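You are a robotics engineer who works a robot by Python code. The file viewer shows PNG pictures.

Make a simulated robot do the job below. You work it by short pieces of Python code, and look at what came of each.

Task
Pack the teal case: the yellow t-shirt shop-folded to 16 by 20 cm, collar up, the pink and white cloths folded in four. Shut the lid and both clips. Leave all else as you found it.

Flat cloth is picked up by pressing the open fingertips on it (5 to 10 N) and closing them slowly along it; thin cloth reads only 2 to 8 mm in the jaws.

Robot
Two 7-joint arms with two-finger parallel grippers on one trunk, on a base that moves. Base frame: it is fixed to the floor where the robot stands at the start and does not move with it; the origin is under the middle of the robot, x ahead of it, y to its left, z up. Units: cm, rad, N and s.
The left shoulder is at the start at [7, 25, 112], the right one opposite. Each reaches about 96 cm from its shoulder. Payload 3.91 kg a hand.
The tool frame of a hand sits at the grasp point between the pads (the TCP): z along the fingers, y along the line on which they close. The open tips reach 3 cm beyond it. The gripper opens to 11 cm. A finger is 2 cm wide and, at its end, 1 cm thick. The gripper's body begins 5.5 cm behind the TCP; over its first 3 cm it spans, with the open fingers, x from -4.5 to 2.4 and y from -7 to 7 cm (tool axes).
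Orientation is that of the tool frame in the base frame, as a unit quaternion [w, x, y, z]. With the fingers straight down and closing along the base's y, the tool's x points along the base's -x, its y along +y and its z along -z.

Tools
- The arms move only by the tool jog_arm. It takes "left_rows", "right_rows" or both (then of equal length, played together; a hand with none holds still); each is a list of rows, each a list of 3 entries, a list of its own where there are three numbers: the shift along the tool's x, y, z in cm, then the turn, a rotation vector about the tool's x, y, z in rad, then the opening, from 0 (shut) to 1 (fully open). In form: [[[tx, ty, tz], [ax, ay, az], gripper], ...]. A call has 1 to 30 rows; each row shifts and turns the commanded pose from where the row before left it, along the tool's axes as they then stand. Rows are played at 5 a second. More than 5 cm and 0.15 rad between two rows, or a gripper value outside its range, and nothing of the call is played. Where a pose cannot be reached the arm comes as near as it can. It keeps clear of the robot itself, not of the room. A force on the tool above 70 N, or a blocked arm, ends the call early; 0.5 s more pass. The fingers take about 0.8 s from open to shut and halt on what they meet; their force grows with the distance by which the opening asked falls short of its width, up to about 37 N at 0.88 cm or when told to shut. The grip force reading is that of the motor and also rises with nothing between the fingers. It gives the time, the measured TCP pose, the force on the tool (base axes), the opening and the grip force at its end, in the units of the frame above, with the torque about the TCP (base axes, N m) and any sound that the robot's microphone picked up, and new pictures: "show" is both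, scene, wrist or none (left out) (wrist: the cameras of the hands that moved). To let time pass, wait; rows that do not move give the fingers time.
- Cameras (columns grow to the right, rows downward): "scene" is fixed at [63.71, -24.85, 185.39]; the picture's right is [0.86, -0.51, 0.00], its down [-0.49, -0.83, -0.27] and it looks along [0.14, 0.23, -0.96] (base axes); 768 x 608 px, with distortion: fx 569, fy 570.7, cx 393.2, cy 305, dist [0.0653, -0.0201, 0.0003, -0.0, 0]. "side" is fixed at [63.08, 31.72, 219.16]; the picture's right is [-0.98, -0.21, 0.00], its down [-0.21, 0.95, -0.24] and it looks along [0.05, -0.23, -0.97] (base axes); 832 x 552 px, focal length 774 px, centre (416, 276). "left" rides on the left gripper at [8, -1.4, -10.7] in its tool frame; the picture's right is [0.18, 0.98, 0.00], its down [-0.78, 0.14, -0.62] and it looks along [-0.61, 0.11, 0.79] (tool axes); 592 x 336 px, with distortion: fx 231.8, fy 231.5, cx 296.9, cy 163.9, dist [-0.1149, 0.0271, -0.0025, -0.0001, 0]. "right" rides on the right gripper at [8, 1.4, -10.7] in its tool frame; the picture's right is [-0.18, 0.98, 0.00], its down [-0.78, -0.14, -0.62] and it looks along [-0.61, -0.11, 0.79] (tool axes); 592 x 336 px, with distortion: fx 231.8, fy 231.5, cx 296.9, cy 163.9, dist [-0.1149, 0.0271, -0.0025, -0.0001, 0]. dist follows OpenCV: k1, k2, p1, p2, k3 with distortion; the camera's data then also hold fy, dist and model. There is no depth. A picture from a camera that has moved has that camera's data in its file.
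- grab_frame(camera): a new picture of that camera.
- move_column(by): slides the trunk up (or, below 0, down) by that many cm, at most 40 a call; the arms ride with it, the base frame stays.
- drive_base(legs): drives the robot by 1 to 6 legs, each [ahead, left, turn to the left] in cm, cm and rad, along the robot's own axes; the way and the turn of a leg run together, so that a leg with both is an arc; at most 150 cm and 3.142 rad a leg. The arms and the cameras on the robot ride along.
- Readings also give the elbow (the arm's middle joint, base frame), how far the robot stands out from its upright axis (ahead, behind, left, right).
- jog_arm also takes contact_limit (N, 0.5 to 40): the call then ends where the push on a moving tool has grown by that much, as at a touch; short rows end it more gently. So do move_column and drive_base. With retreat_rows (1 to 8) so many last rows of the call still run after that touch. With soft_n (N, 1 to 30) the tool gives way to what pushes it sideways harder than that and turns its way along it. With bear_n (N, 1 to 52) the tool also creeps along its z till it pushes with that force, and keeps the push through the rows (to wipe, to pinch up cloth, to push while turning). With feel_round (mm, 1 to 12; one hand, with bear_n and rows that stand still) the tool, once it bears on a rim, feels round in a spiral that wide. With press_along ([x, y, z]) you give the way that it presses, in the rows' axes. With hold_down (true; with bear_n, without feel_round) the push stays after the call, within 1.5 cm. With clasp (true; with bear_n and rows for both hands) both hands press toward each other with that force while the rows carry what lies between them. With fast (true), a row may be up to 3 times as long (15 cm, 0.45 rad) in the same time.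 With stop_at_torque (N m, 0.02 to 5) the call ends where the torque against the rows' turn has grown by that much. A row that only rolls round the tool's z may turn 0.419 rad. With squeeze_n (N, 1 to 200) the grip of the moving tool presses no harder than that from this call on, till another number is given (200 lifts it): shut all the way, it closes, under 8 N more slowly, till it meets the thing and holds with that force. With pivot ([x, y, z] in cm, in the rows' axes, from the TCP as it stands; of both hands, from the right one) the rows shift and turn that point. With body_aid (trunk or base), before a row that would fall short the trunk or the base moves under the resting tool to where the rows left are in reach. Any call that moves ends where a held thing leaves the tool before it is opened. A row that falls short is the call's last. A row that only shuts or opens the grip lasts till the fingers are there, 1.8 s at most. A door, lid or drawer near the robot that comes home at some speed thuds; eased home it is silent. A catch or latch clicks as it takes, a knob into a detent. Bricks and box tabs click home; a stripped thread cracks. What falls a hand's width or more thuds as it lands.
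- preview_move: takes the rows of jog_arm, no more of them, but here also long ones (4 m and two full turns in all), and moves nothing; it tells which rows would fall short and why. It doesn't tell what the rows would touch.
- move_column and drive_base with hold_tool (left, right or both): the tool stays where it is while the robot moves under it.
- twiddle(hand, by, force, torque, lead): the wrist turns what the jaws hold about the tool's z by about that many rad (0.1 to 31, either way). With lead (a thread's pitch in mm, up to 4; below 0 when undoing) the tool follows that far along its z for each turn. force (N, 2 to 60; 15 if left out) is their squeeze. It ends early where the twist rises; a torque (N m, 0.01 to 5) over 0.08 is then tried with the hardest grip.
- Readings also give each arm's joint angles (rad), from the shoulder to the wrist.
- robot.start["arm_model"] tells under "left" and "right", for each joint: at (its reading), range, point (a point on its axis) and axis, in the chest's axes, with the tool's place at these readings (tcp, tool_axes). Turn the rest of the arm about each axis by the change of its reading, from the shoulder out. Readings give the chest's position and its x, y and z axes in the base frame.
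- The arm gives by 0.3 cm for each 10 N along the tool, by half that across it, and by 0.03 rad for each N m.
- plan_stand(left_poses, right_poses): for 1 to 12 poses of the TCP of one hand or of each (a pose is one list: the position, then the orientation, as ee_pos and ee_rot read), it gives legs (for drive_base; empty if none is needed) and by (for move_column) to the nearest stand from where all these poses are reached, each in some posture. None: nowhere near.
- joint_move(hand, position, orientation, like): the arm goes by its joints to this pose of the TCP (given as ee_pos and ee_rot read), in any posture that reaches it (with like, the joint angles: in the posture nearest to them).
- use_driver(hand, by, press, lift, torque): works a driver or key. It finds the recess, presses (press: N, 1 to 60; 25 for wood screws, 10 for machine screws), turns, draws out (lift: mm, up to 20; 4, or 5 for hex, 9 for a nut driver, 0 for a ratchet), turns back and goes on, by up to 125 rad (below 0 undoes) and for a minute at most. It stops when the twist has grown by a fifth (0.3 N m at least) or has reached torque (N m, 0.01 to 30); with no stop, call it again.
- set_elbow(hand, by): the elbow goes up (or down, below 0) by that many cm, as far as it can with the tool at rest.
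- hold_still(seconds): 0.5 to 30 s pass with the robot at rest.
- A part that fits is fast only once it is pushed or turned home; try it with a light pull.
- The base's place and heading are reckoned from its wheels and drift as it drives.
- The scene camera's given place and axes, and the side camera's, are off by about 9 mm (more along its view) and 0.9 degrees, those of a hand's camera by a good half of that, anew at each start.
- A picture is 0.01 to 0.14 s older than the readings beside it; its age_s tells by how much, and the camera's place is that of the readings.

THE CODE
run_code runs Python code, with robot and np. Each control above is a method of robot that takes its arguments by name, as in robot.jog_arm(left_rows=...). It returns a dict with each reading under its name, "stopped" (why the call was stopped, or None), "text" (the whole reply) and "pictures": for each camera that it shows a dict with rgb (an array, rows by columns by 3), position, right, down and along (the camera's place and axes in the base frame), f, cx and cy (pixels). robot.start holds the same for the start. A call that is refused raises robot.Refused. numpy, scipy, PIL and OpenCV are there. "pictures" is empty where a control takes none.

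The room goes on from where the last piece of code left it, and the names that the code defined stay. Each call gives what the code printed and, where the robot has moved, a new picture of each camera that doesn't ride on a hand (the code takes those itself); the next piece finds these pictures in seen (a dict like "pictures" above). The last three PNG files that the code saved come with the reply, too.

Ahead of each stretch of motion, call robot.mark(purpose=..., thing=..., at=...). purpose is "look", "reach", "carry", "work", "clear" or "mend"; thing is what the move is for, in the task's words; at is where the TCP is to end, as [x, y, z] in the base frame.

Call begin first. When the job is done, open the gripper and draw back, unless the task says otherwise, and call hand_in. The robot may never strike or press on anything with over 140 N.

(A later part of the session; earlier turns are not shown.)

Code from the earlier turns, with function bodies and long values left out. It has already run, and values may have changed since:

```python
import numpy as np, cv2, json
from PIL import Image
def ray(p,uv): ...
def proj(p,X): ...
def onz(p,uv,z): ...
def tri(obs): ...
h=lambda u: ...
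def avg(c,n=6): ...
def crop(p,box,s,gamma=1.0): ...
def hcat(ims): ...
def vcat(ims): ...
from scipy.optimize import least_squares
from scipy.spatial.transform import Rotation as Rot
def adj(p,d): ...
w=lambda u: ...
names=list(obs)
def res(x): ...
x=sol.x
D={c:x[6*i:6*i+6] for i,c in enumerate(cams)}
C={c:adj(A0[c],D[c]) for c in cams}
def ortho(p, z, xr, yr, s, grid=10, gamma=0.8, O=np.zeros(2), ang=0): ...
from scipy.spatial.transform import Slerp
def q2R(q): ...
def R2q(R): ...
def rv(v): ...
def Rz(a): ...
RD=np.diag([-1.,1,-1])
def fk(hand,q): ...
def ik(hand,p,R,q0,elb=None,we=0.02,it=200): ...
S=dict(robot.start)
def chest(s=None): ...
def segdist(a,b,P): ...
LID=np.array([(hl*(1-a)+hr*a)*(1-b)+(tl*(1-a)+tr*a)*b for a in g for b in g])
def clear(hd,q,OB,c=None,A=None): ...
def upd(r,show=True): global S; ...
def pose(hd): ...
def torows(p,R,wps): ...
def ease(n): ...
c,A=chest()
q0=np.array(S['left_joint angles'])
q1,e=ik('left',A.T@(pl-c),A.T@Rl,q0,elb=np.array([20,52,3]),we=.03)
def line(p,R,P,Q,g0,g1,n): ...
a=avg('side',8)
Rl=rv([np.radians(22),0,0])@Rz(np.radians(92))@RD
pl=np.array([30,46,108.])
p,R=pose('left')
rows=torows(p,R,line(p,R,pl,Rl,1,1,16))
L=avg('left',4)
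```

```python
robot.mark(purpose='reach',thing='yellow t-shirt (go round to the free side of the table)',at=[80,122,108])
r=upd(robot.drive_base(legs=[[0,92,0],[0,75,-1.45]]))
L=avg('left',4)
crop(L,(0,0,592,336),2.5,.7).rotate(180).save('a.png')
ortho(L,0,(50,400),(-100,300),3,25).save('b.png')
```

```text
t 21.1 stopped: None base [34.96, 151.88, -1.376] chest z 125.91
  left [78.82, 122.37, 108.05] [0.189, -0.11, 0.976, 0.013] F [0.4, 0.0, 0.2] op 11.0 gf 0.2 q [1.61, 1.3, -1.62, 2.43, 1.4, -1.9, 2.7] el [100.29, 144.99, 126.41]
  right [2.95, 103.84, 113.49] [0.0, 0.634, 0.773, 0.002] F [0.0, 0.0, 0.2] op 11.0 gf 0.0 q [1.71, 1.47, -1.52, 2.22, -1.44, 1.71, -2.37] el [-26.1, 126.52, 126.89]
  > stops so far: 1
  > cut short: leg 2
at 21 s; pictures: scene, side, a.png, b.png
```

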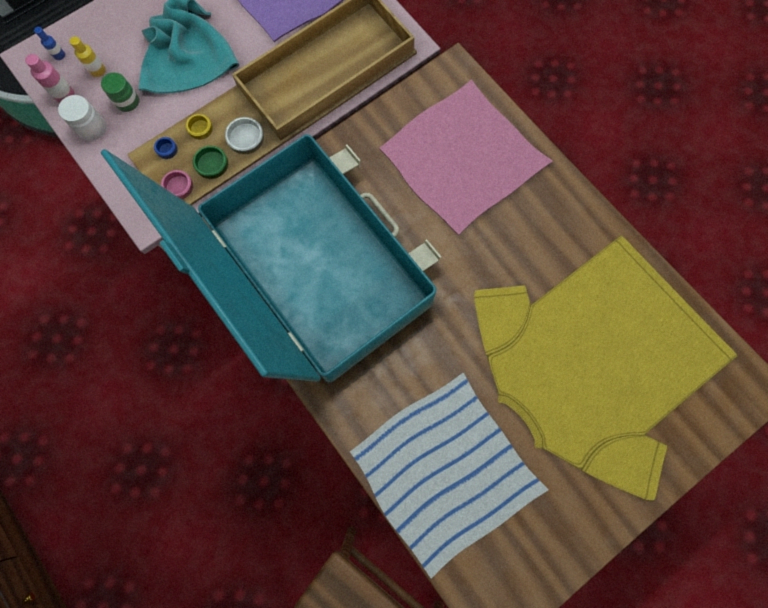

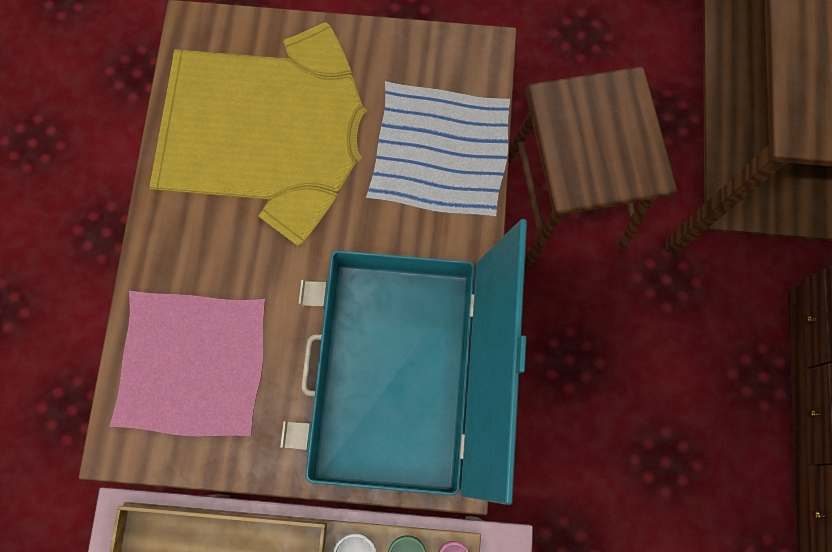

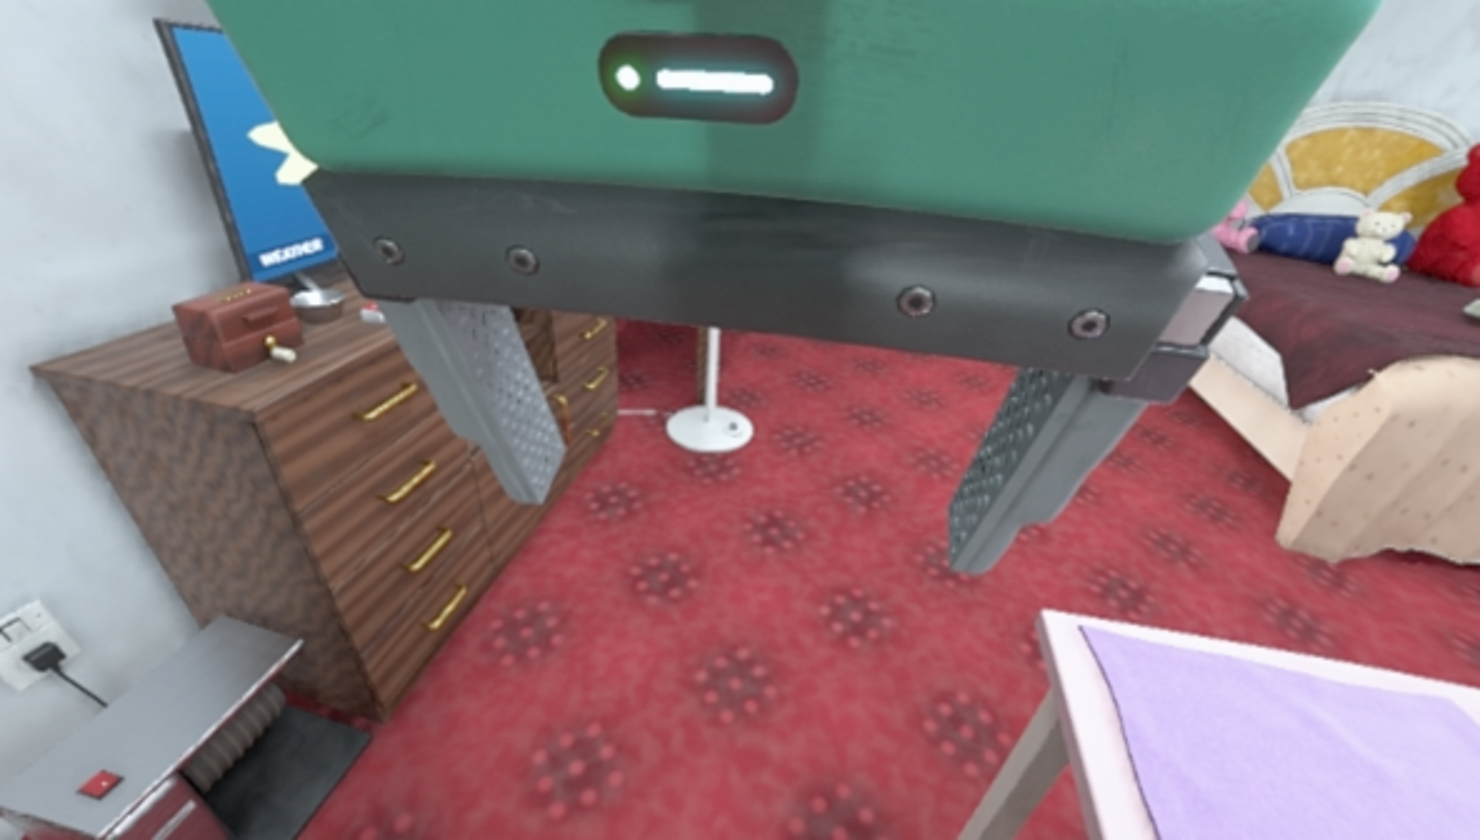

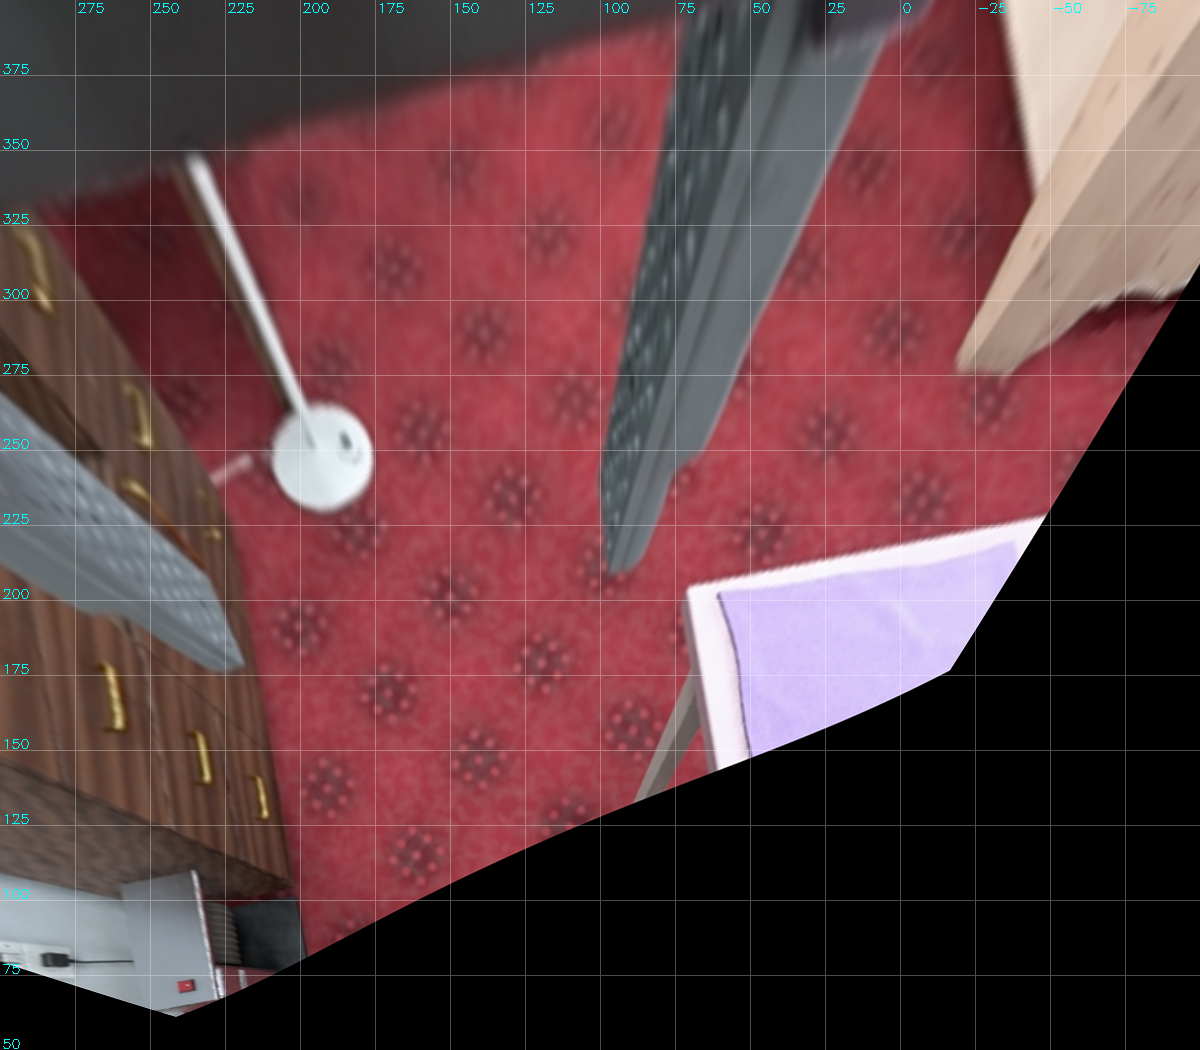

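```python
La=dict(L)
def rot180(u): return np.array([(1480-u[0])/2.5-.5,(840-u[1])/2.5-.5])
ZP=77.5
for nm,u in dict(corner=(1043,611),e1=(1478,690),e2=(1120,838)).items(): print(nm,onz(La,rot180(u),ZP).round(1))
for nm,u in dict(nl=(0,105),fr=(881,97),nr=(288,493)).items(): print(nm,onz(C['scene'],h(u),ZP).round(1))
print(tri([(C['scene'],h((881,97))),(C['side'],h((199,976)))]))
print(tri([(C['scene'],h((288,493))),(C['side'],h((1063,1050)))]))
```

```text
corner [[112.3 103.   77.5]]
e1 [[120.1  64.3  77.5]]
e2 [[93.1 98.7 77.5]]
nl [[33.1 92.4 77.5]]
fr [[115.6  45.4  77.5]]
nr [[40.7 36.6 77.5]]
(array([115.30200085,  45.04238282,  78.12276994]), [np.float64(0.026883810837013477), np.float64(0.026883810836991547)])
(array([40.7639317 , 35.38918406, 79.60927058]), [np.float64(0.3707158524886376), np.float64(0.3707158524886429)])
at 21 s; pictures: none, as the robot has not moved
```

```python
robot.mark(purpose='reach',thing='yellow t-shirt (go round to the free side of the table)',at=[137,-48,108])
r=upd(robot.drive_base(legs=[[0,62,0],[0,82,-1.571],[0,122,0]]))
L=avg('left',4);Rr=avg('right',4)
vcat([crop(L,(0,0,592,336),2.5,.7),crop(Rr,(0,0,592,336),2.5,.7)]).save('a.png')
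```

```text
t 34.4 stopped: None base [184.12, 6.33, -2.903] chest z 125.92
  left [156.74, -39.18, 108.08] [0.145, 0.594, 0.782, -0.121] F [0.2, -0.1, 0.2] op 11.0 gf 0.0 q [1.61, 1.3, -1.62, 2.43, 1.4, -1.9, 2.7] el [180.42, -59.69, 126.4]
  right [134.75, 35.73, 113.42] [0.002, 0.993, 0.121, 0.001] F [0.3, 0.2, 0.3] op 11.0 gf 0.1 q [1.71, 1.47, -1.52, 2.22, -1.44, 1.71, -2.37] el [156.09, 65.7, 126.9]
  > stops so far: 1
  > cut short: leg 2
at 34 s; pictures: scene, side, a.png
```

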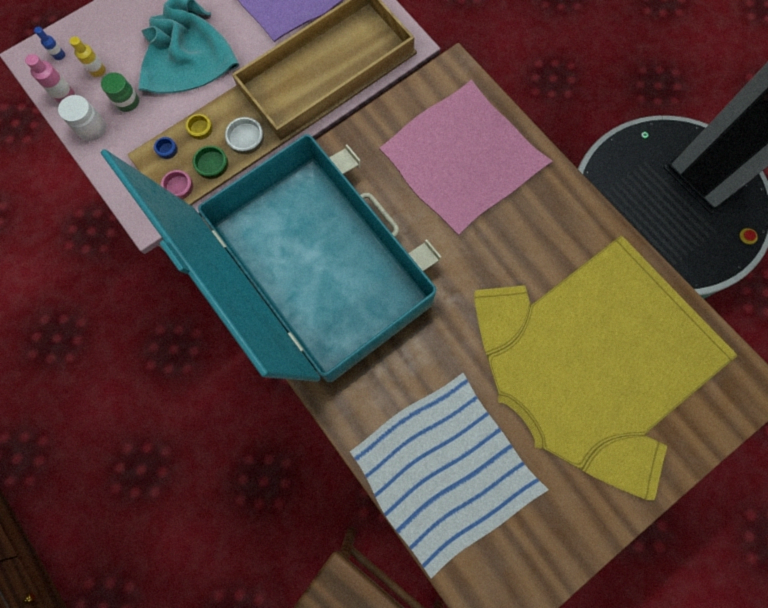

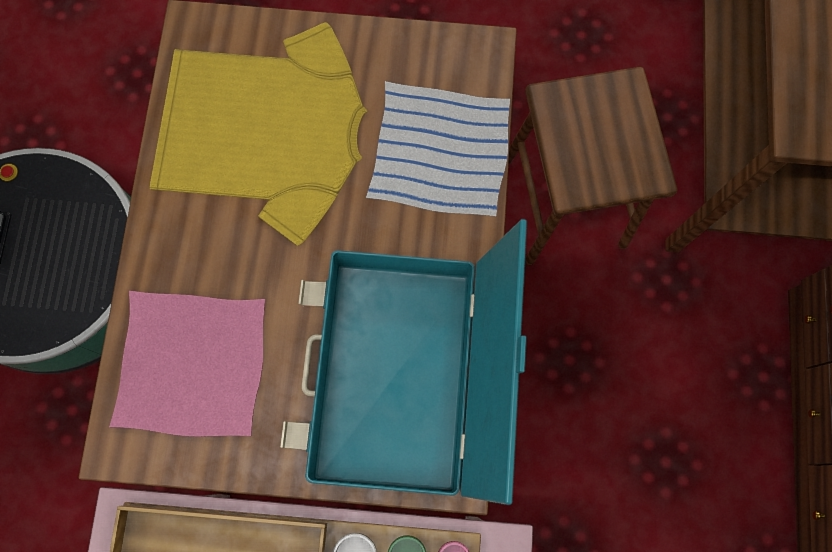

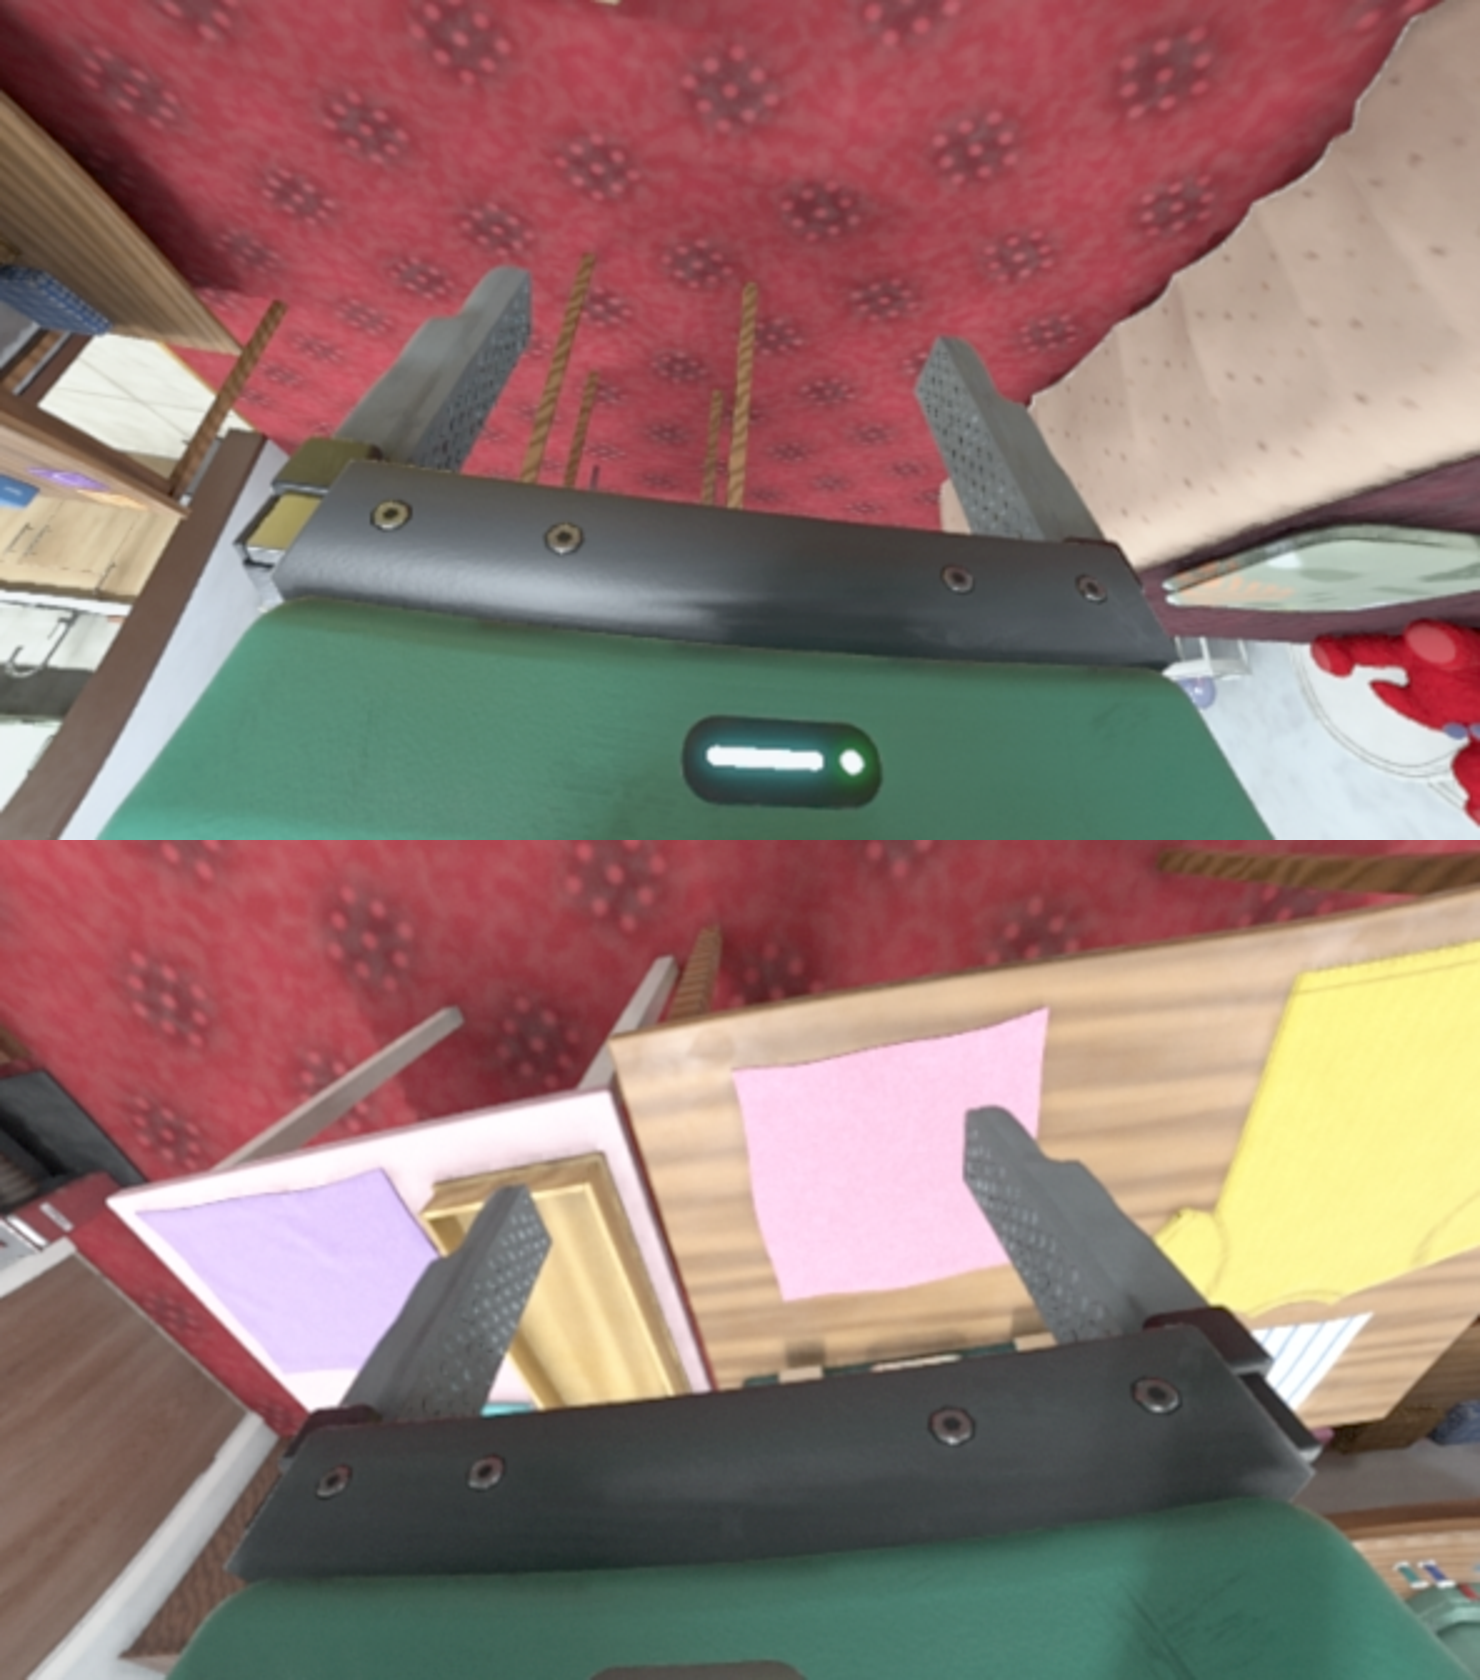

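```python
TA=np.pi+np.radians(7.2); TO=np.array([125.2,-3.5,0]); TR=Rz(TA)
def w2T(P): return (np.array(P,float)-TO)@TR
def camT(p,R,t):
    q=dict(p);q['position']=R@np.array(p['position'])+t
    for k in('right','down','along'):q[k]=R@np.array(p[k])
    return q
XT={k:w2T(P) for k,P in zip(names,x[25:].reshape(-1,3))}
for k,v in XT.items(): print(k,v.round(1))
def fixedT(p,c): return camT(adj(p,D[c]),TR.T,-TR.T@TO)
XT['table far-left']=w2T(tri([(C['scene'],h((917,85))),(C['side'],h((159,957)))])[0]);print(XT['table far-left'])
o2={'pink far-left':(733,1069),'pink far-right':(1048,1008),'pink near-left':(783,1300),'hem L':(1298,974),'table far-left':(611,1039),'white far-right':(1372,1313),'slvL low':(1181,1210)}
RA=Rr; SA=dict(S)
def f(v):
    cam=camT(RA,Rz(v[2]),np.array([v[0],v[1],v[3]]))
    return np.concatenate([proj(cam,XT[k])[0]-w((u[0],u[1]-840)) for k,u in o2.items()])
s=least_squares(f,[135,10,-TA,0]);print(s.x,s.fun.round(1))
OD=s.x.copy()
b=S['robot x, y, heading'];print('robot in T',Rz(OD[2])@np.array([b[0],b[1],0])+[OD[0],OD[1],0],(b[2]+OD[2]+np.pi)%(2*np.pi)-np.pi)
sc=avg('scene',4);si=avg('side',4)
print('estop',tri([(fixedT(sc,'scene'),(748.7,236)),(fixedT(si,'side'),(8,172))]))
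```

```text
pink far-left [  3.7 -38.8  78.7]
pink far-right [  2.9 -14.   78.7]
pink near-right [ 28.  -13.4  78.7]
pink near-left [ 28.9 -38.2  78.7]
white far-left [44.9  8.3 78.7]
white far-right [46.2 33.1 78.7]
white near-right [71.4 31.5 78.7]
white near-left [70.1  6.7 78.7]
hem L [ 3.3  6.4 78.8]
hem R [ 3.4 36.3 78.8]
slvL low [24.7  2.6 78.8]
slvL top [33.2 -2.7 79. ]
pitL [26.4  6.1 78.9]
slvR low [24.8 40.  78.9]
slvR top [33.1 45.2 79. ]
pitR [26.2 36.3 78.9]
colL [43.2 16.1 78.7]
colR [43.2 26.5 78.7]
clipL a [ 35.3 -39.9  84.5]
clipL b [ 35.4 -35.7  84.9]
clipR a [ 35.3 -14.8  84. ]
clipR b [ 35.5 -10.7  85.1]
hingeL a [ 66.  -39.3  87.8]
hingeL b [ 66.  -35.4  87.7]
hingeR a [ 65.9 -15.2  87.8]
hingeR b [ 66.  -11.3  87.8]
table near-right [71.7 47.6 78.5]
table near-left [ 71.6 -47.9  78.5]
pinkcap [ 66.2 -56.1  80.5]
[ -0.09151487 -48.07114042  78.24218274]
[134.95101793 -34.87030422  -3.38601009  -0.50813406] [ 0.2 -0.3 -0.3 -0.3  0.5 -0.8  0.6  0.8 -0.9  1.  -1.   0.   1.  -0.9]
robot in T [-45.22845681   3.54323742   0.        ] -0.005824782098954984
estop (array([-54.13231965,  25.45889812,  27.33328789]), [np.float64(0.11662829780408339), np.float64(0.11662829780406764)])
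at 34 s; pictures: none, as the robot has not moved
```

```python
def o2T(P): return Rz(OD[2])@np.array(P,float)+np.array([OD[0],OD[1],0])
def T2o(P): return Rz(OD[2]).T@(np.array(P,float)-np.array([OD[0],OD[1],0]))
def poseT(hd):
    p,R=pose(hd);return o2T(p),Rz(OD[2])@R
def baseT():
    b=S['robot x, y, heading'];return o2T([b[0],b[1],0])[:2],(b[2]+OD[2]+np.pi)%(2*np.pi)-np.pi
def mark(purpose,thing,PT): robot.mark(purpose=purpose,thing=thing,at=[round(float(v),1) for v in T2o(PT)])
mark('reach','yellow t-shirt',[15.5,-21.5,113])
r=upd(robot.drive_base(legs=[[19.6,15.6,0.006]]))
print(baseT(),poseT('left')[0],poseT('right')[0])
RB=avg('right',6);SB=dict(S)
scB=avg('scene',6);siB=avg('side',6)
crop(RB,(0,0,592,336),2.5,1.2).save('a.png')
```

```text
t 36.9 stopped: None base [169.34, -13.5, -2.886] chest z 125.91
  left [142.02, -59.1, 108.1] [0.146, 0.591, 0.784, -0.12] F [0.1, 0.0, 0.1] op 11.0 gf 0.1 q [1.61, 1.3, -1.62, 2.43, 1.4, -1.9, 2.7] el [165.8, -79.51, 126.39]
  right [119.43, 15.62, 113.47] [0.002, 0.992, 0.125, 0.001] F [-0.1, 0.4, 0.6] op 11.0 gf 0.1 q [1.71, 1.47, -1.52, 2.22, -1.44, 1.71, -2.37] el [140.51, 45.8, 126.91]
  > stops so far: 1
(array([-26.08905726,  19.20723068]), np.float64(0.011175217901044476)) [ 11.4537453   56.84073139 108.1       ] [ 15.29075962 -21.12505483 113.47      ]
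at 37 s; pictures: scene, side, a.png
```

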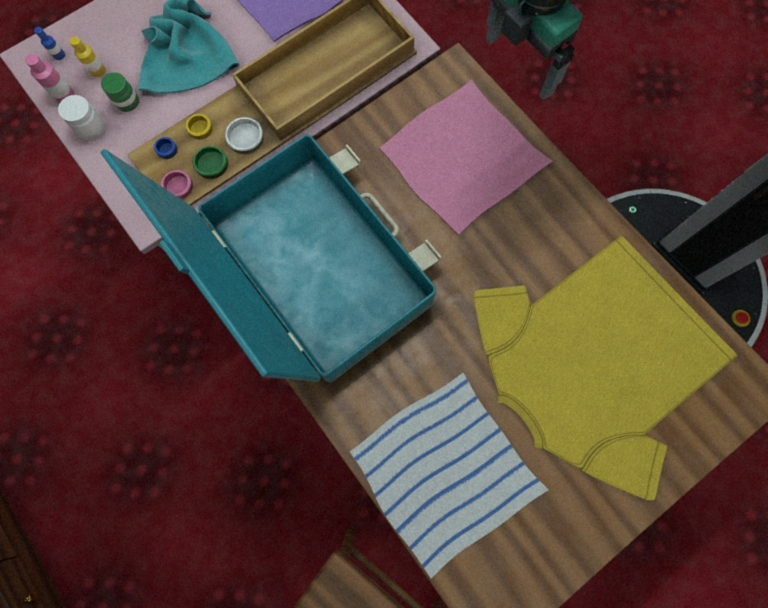

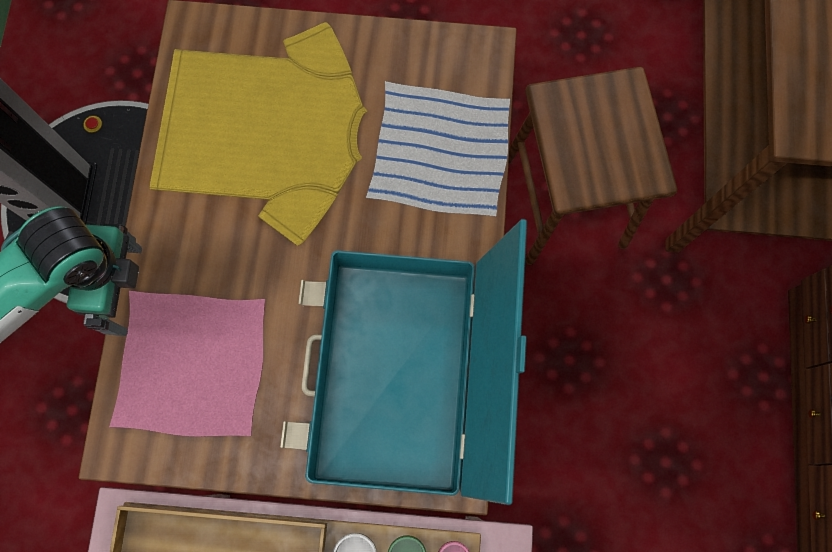

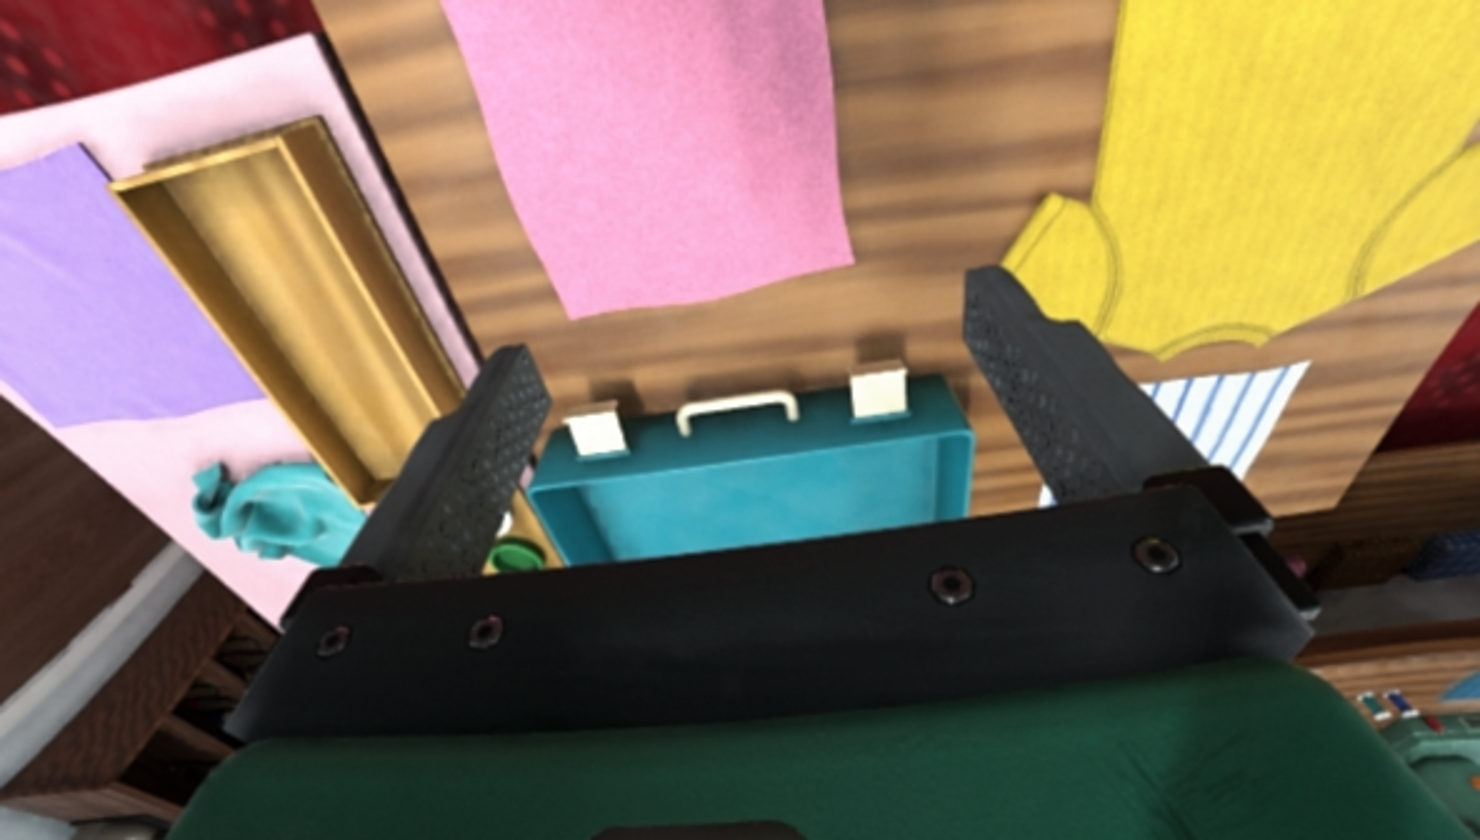

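```python
o3={'pink near-right':(854,264),'pink near-left':(569,320),'white far-right':(1311,360),'slvL low':(1055,193),'table near-right':(1337,508),'colL':(1163,360),'pitL':(1091,204)}
def f(v):
    cam=camT(RB,Rz(v[2]),np.array([v[0],v[1],v[3]]))
    return np.concatenate([proj(cam,XT[k])[0]-w(u) for k,u in o3.items()])
s=least_squares(f,OD);print(s.x,s.fun.round(1))
OD=s.x.copy();print(baseT(),poseT('right')[0])
sc=fixedT(scB,'scene');si=fixedT(siB,'side')
p,R=poseT('right')
def dots(im,p,pts,box,s,col=(255,0,0)):
    a=np.array(im);uv=proj(p,pts)
    for u in uv: cv2.drawMarker(a,(int((u[0]+.5-box[0])*s),int((u[1]+.5-box[1])*s)),col,cv2.MARKER_CROSS,9,1)
    return Image.fromarray(a)
def tips(p,R,op): return np.array([p+R@np.array([a,b*op/2,3]) for a in(-1,1) for b in(-1,1)])
T=tips(p,R,11)
b1=(470,0,610,120);b2=(60,200,170,350)
RBT=camT(RB,Rz(OD[2]),np.array([OD[0],OD[1],0]))
hcat([dots(crop(sc,b1,6,.6),sc,T,b1,6),dots(crop(si,b2,5,.6),si,T,b2,5)]).save('a.png')
b3=(170,90,440,200);dots(crop(RB,b3,5,.6),RBT,T,b3,5).save('b.png')
ortho(sc,78.8,(-3,50),(-8,52),18,5).save('c.png')
```

```text
[134.99358483 -35.48210209  -3.39491849  -0.84886714] [-0.3 -1.1  0.3  0.1  1.1  0.3 -1.2 -0.4 -0.5 -0.6 -0.2  0.2  0.9  1.3]
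(array([-25.55836259,  20.02787702]), np.float64(0.00226682078736129)) [ 15.4605211 -20.6714311 113.47     ]
at 37 s; pictures: a.png, b.png, c.png
```

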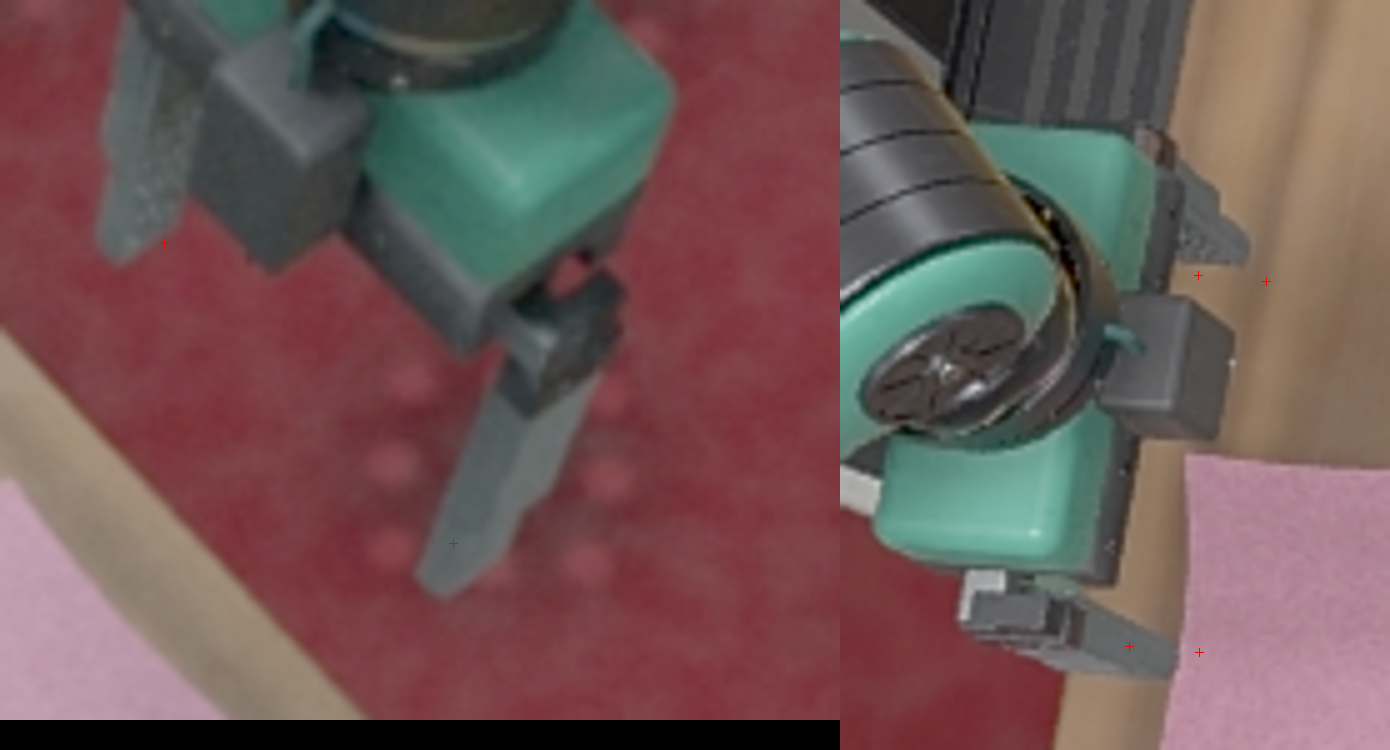

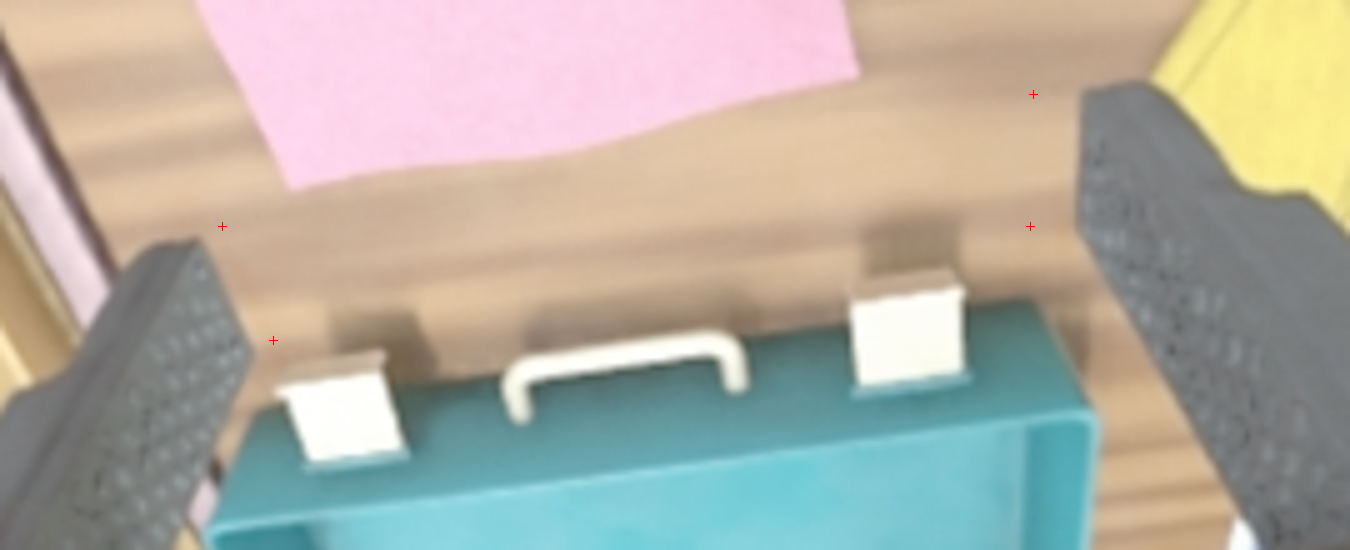

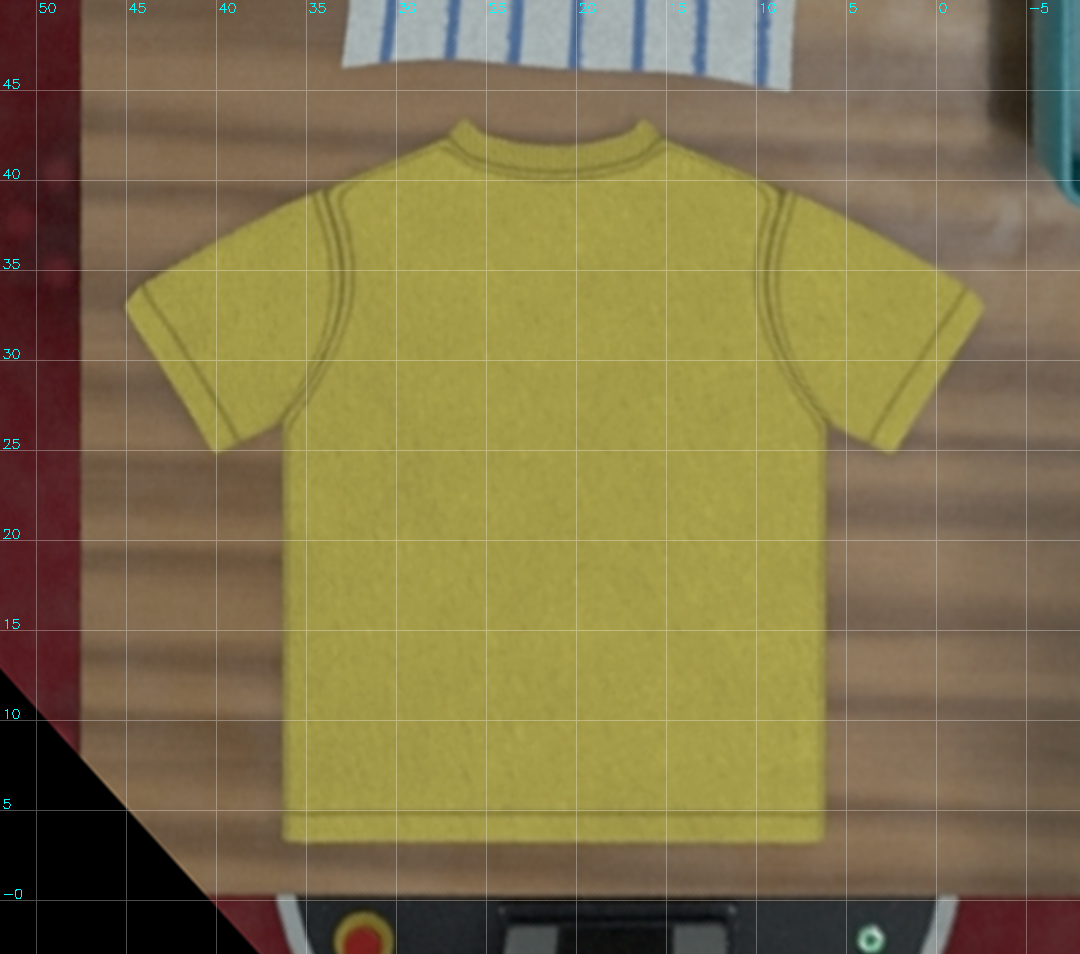

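```python
from scipy.interpolate import PchipInterpolator
def path(hd,keys,n,start=None,g0=None,eas=True):
    """keys: list of (t in (0,1], tip position in T, R in T, opening cm). Positions are of the fingertips' middle."""
    p,R=start if start is not None else poseT(hd)
    g0=S[hd+'_opening'] if g0 is None else g0
    ts=[0]+[k[0] for k in keys];Ps=[p+3*R[:,2]]+[np.array(k[1],float) for k in keys];Rs=[R]+[k[2] for k in keys];G=[g0]+[k[3] for k in keys]
    s=np.minimum(ease(n),1) if eas else np.arange(1,n+1)/n
    P=PchipInterpolator(ts,Ps)(s);Q=Slerp(ts,Rot.from_matrix(Rs))(s).as_matrix();g=np.interp(s,ts,G)
    return [(P[i]-3*Q[i][:,2],Q[i],g[i]/11) for i in range(n)]
def rowsT(hd,wps,start=None):
    p,R=start if start is not None else poseT(hd)
    rows=torows(p,R,wps)
    a=max(np.linalg.norm(r[0]) for r in rows);b=max(np.linalg.norm(r[1]) for r in rows)
    if a>5 or b>.15: print('TOO LONG',hd,a,b)
    return rows
def tipT(hd):
    p,R=poseT(hd);return p+3*R[:,2]
def st():
    for hd in('left','right'):
        p,R=poseT(hd);print(' ',hd,'tip',tipT(hd).round(2),'z',R[:,2].round(2),'x',R[:,0].round(2),'F',(Rz(OD[2])@np.array(S[hd+'_contact_force'])).round(1),'op',S[hd+'_opening'],'gf',S[hd+'_grasp_force'],'q',np.round(S[hd+'_joint angles'],2).tolist(),'el',o2T(S[hd+'_elbow']).round(0))
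def go(show=True,**kw):
    r=robot.jog_arm(**kw);upd(r,False)
    print('t',r['time_s'],'stopped',r['stopped'])
    known=('time_s','left_','right_','trunk travel','robot x','stands out','chest ','stops so far')
    for l in r['text'].split('\n'):
        if not l.startswith(known): print('  >',l)
    if show: st()
    return r
def handT(hd,n=4): return camT(avg(hd,n),Rz(OD[2]),np.array([OD[0],OD[1],0]))
ZR=79.3
wl=path('left',[(.6,(29,45,90),Rz(.35)@RD,5),(1,(32.7,41.65,ZR+3),RD,3.5)],22)
wr=path('right',[(.65,(7,24,92),RD,4.5),(1,(5,33.9,ZR+3),RD,3.0)],22)
rl,rr=rowsT('left',wl),rowsT('right',wr)
pv=robot.preview_move(left_rows=rl,right_rows=rr)['text'];print(pv)
if pv.startswith('every row'):
    mark('reach','yellow t-shirt: left sleeve and hem corner',wl[-1][0])
    go(left_rows=rl,right_rows=rr)
    HL,HR=handT('left'),handT('right')
    bx=(0,0,592,260)
    vcat([dots(crop(H,bx,2.5,1),H,tips(*poseT(hd),S[hd+'_opening']),bx,2.5) for hd,H in(('left',HL),('right',HR))]).save('a.png')
```

```text
every row is in reach
t 42.6 stopped None
  > left joints allow a turn about the tool's z of: [4.014, -2.094]
  > right joints allow a turn about the tool's z of: [4.712, -1.92]
  left tip [32.7  41.67 82.31] z [-0.  0. -1.] x [-1. -0.  0.] F [-0.1  0.3  0.1] op 3.5 gf 0.0 q [1.3, 0.72, -1.75, 1.66, 1.32, -1.24, 1.0] el [ 12.  70. 117.]
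  right tip [ 4.9  33.94 82.31] z [ 0. -0. -1.] x [-1.  0. -0.] F [0.6 0.2 0.1] op 2.97 gf 0.1 q [1.2, -0.09, -1.89, 1.84, -2.01, 1.42, -1.13] el [ 18.   0. 111.]
at 43 s; pictures: scene, side, a.png
```

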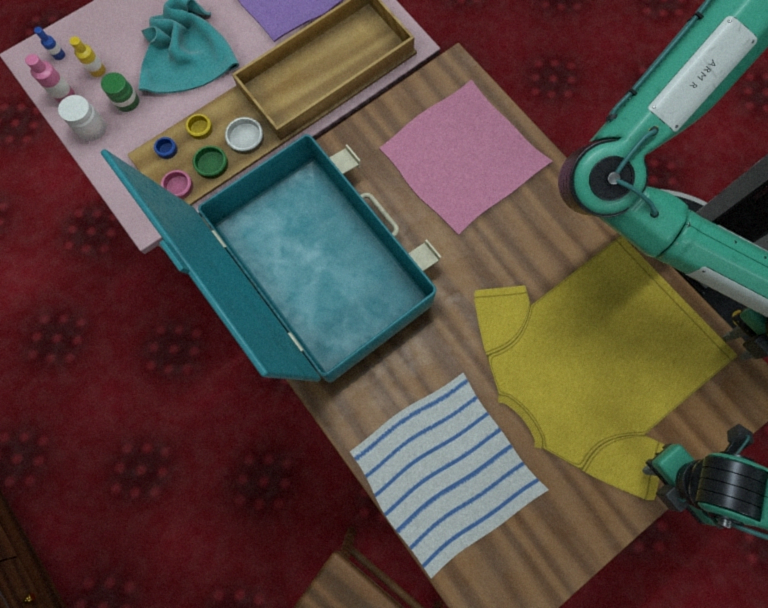

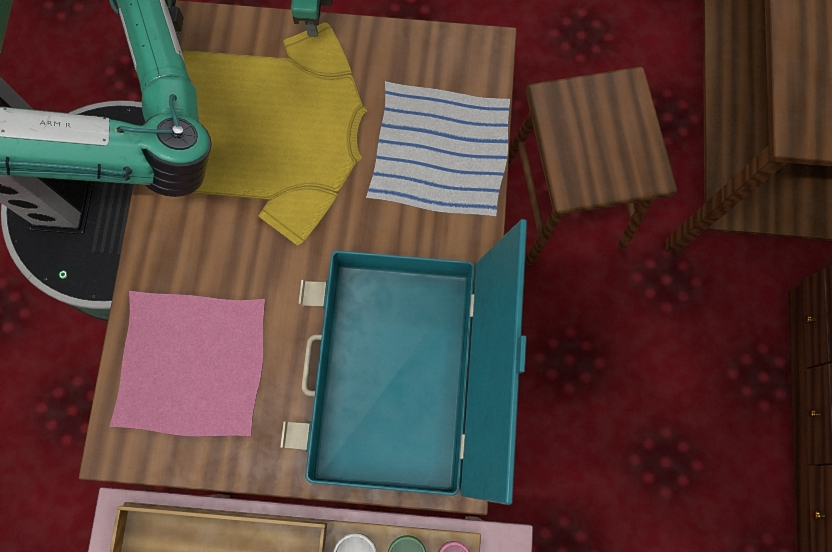

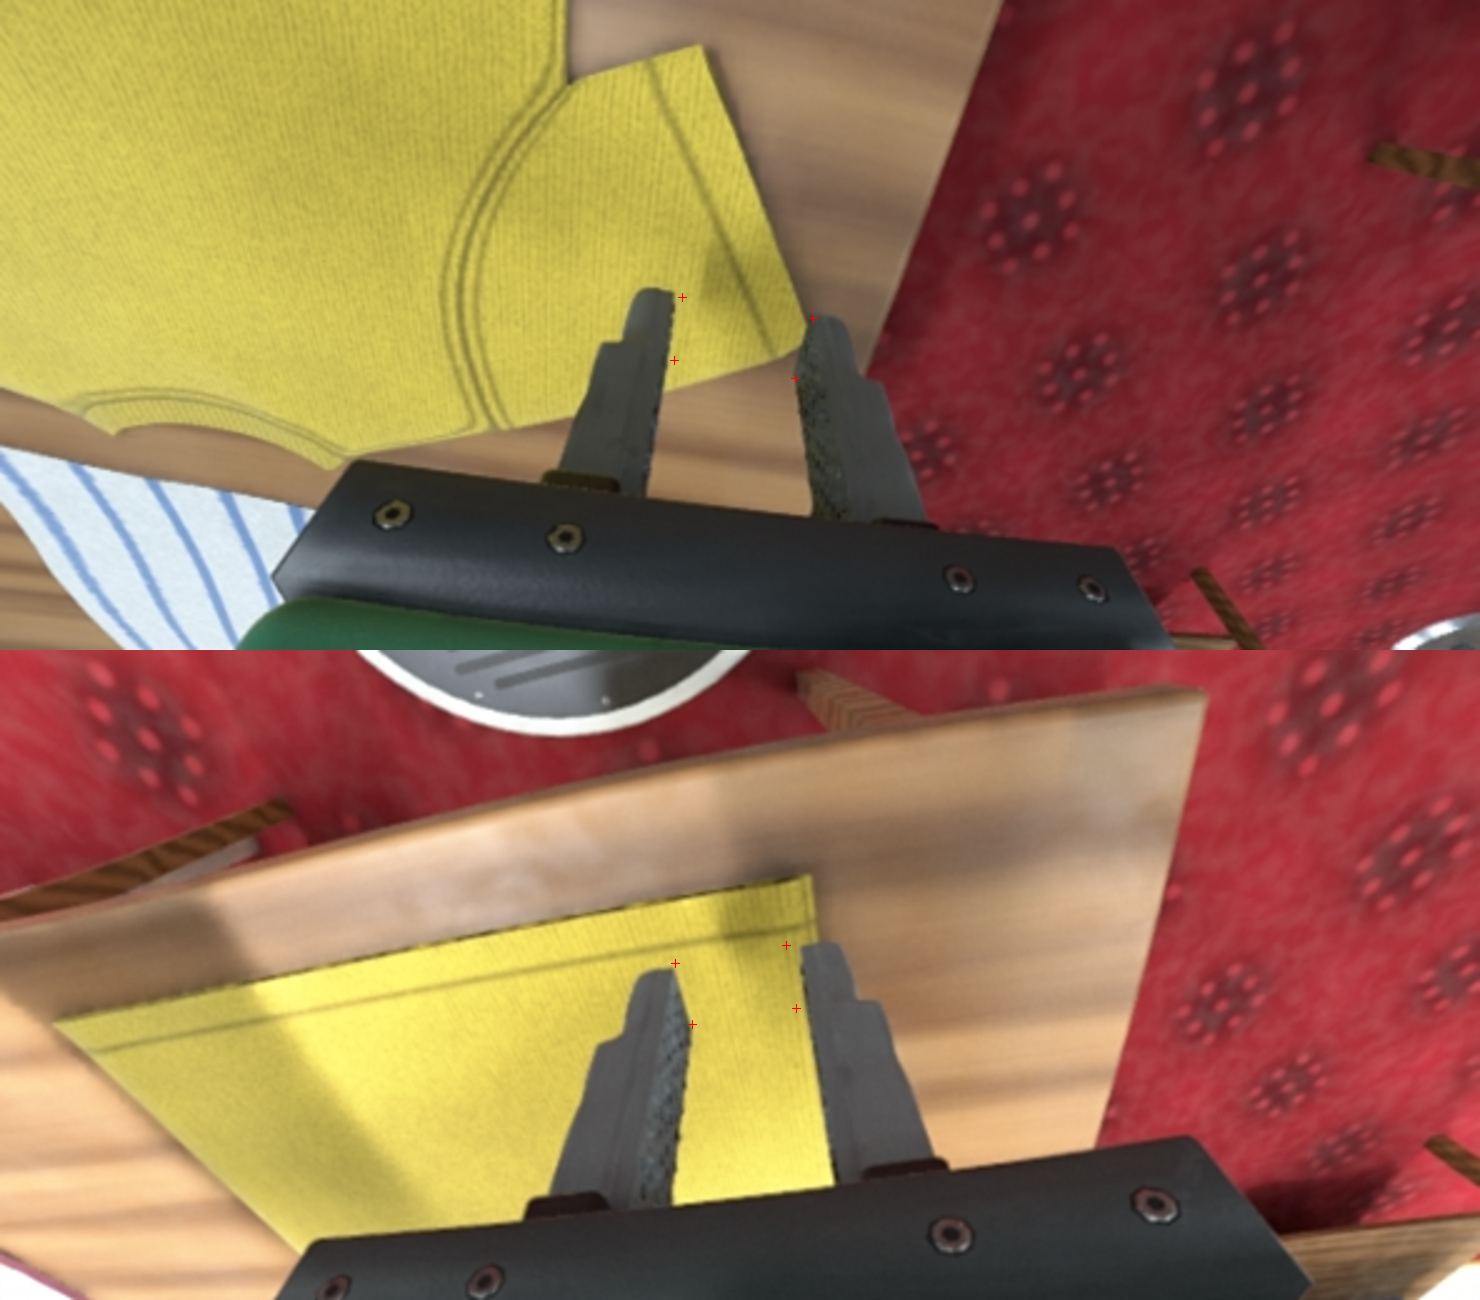

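```python
def relcam(H,hd,s=None):
    p,R=poseT(hd);return camT(H,R.T,-R.T@p)
NOM={'left':relcam(HL,'left'),'right':relcam(HR,'right')}
w5=lambda u,b:np.array([(u[0]+.5)/5-.5+b[0],(u[1]+.5)/5-.5+b[1]])
tipobs={'left':[((1,-1.75,3),w((673,291))),((1,1.75,3),w((809,316))),((-1,1.75,3),w((796,373))),((1,-5.5,3),w((531,272))),((-1,-5.5,3),w((531,335))),((1,5.5,3),w((939,337))),((-1,5.5,3),w((916,390)))],
'right':[((1,-1.485,3),w((674,968-650))),((-1,-1.485,3),w((692,1030-650))),((1,1.485,3),w((802,946-650))),((1,5.5,3),w5((1082,92),b3)),((-1,5.5,3),w5((1078,228),b3)),((1,-5.5,3),w5((200,240),b3)),((-1,-5.5,3),w5((252,350),b3))]}
fo={'left':[((26.25,36.3,78.9),w((568,84))),((24.8,40,78.9),w((701,44))),((43.25,16.15,78.8),w((114,434))),((43.25,26.3,78.8),w((333,470)))],
'right':[((3.3,36.3,78.9),w((810,875-650))),((3.3,6.3,78.9),w((53,1024-650))),((0.2,47.6,78.55),w((1207,695-650)))]}
MD={};HO={}
for hd in('left','right'):
    p,R=poseT(hd)
    def f(v):
        cm=adj(NOM[hd],v[:6]);r=list(v[:3]/.35)+list(v[3:6]/.006)+[v[9]/.01,v[10]/.3]
        for X,u in tipobs[hd]: r+=list((proj(cm,np.array(X)+[0,np.sign(X[1])*v[10],0])[0]-u)/.8)
        cT=camT(cm,Rz(v[9])@R,p+v[6:9])
        for X,u in fo[hd]: r+=list((proj(cT,X)[0]-u)/1.5)
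        return np.array(r)
    s=least_squares(f,np.zeros(11));print(hd,s.x.round(3),s.fun.round(1));MD[hd]=s.x[:6];HO[hd]=s.x[6:9]
    print('true tip',(tipT(hd)+s.x[6:9]).round(2))
```

```text
left [ 0.043  0.088 -0.288 -0.003  0.    -0.    -1.416  0.416  0.079  0.009
  0.139] [ 0.1  0.3 -0.8 -0.5  0.1 -0.1  0.9  0.5 -0.2  0.5  1.1 -0.9 -0.9  0.5
 -0.4 -0.8  0.8  0.3  0.3 -0.5 -0.6  1.1 -1.6 -1.1  0.9  0.9  0.2  0.2
  0.8 -0. ]
true tip [31.28 42.08 82.39]
right [-0.265 -0.212  0.736  0.001 -0.001  0.002 -0.239  0.1    0.453 -0.
  0.176] [-0.8 -0.6  2.1  0.1 -0.1  0.3 -0.   0.6 -0.9 -0.5 -0.7  0.4  0.5 -0.2
  0.1 -0.1 -0.6  0.6  0.4 -1.2  1.3  1.   0.1 -0.7 -0.1  0.4 -0.   0.4]
true tip [ 4.66 34.04 82.76]
at 43 s; pictures: none, as the robot has not moved
```

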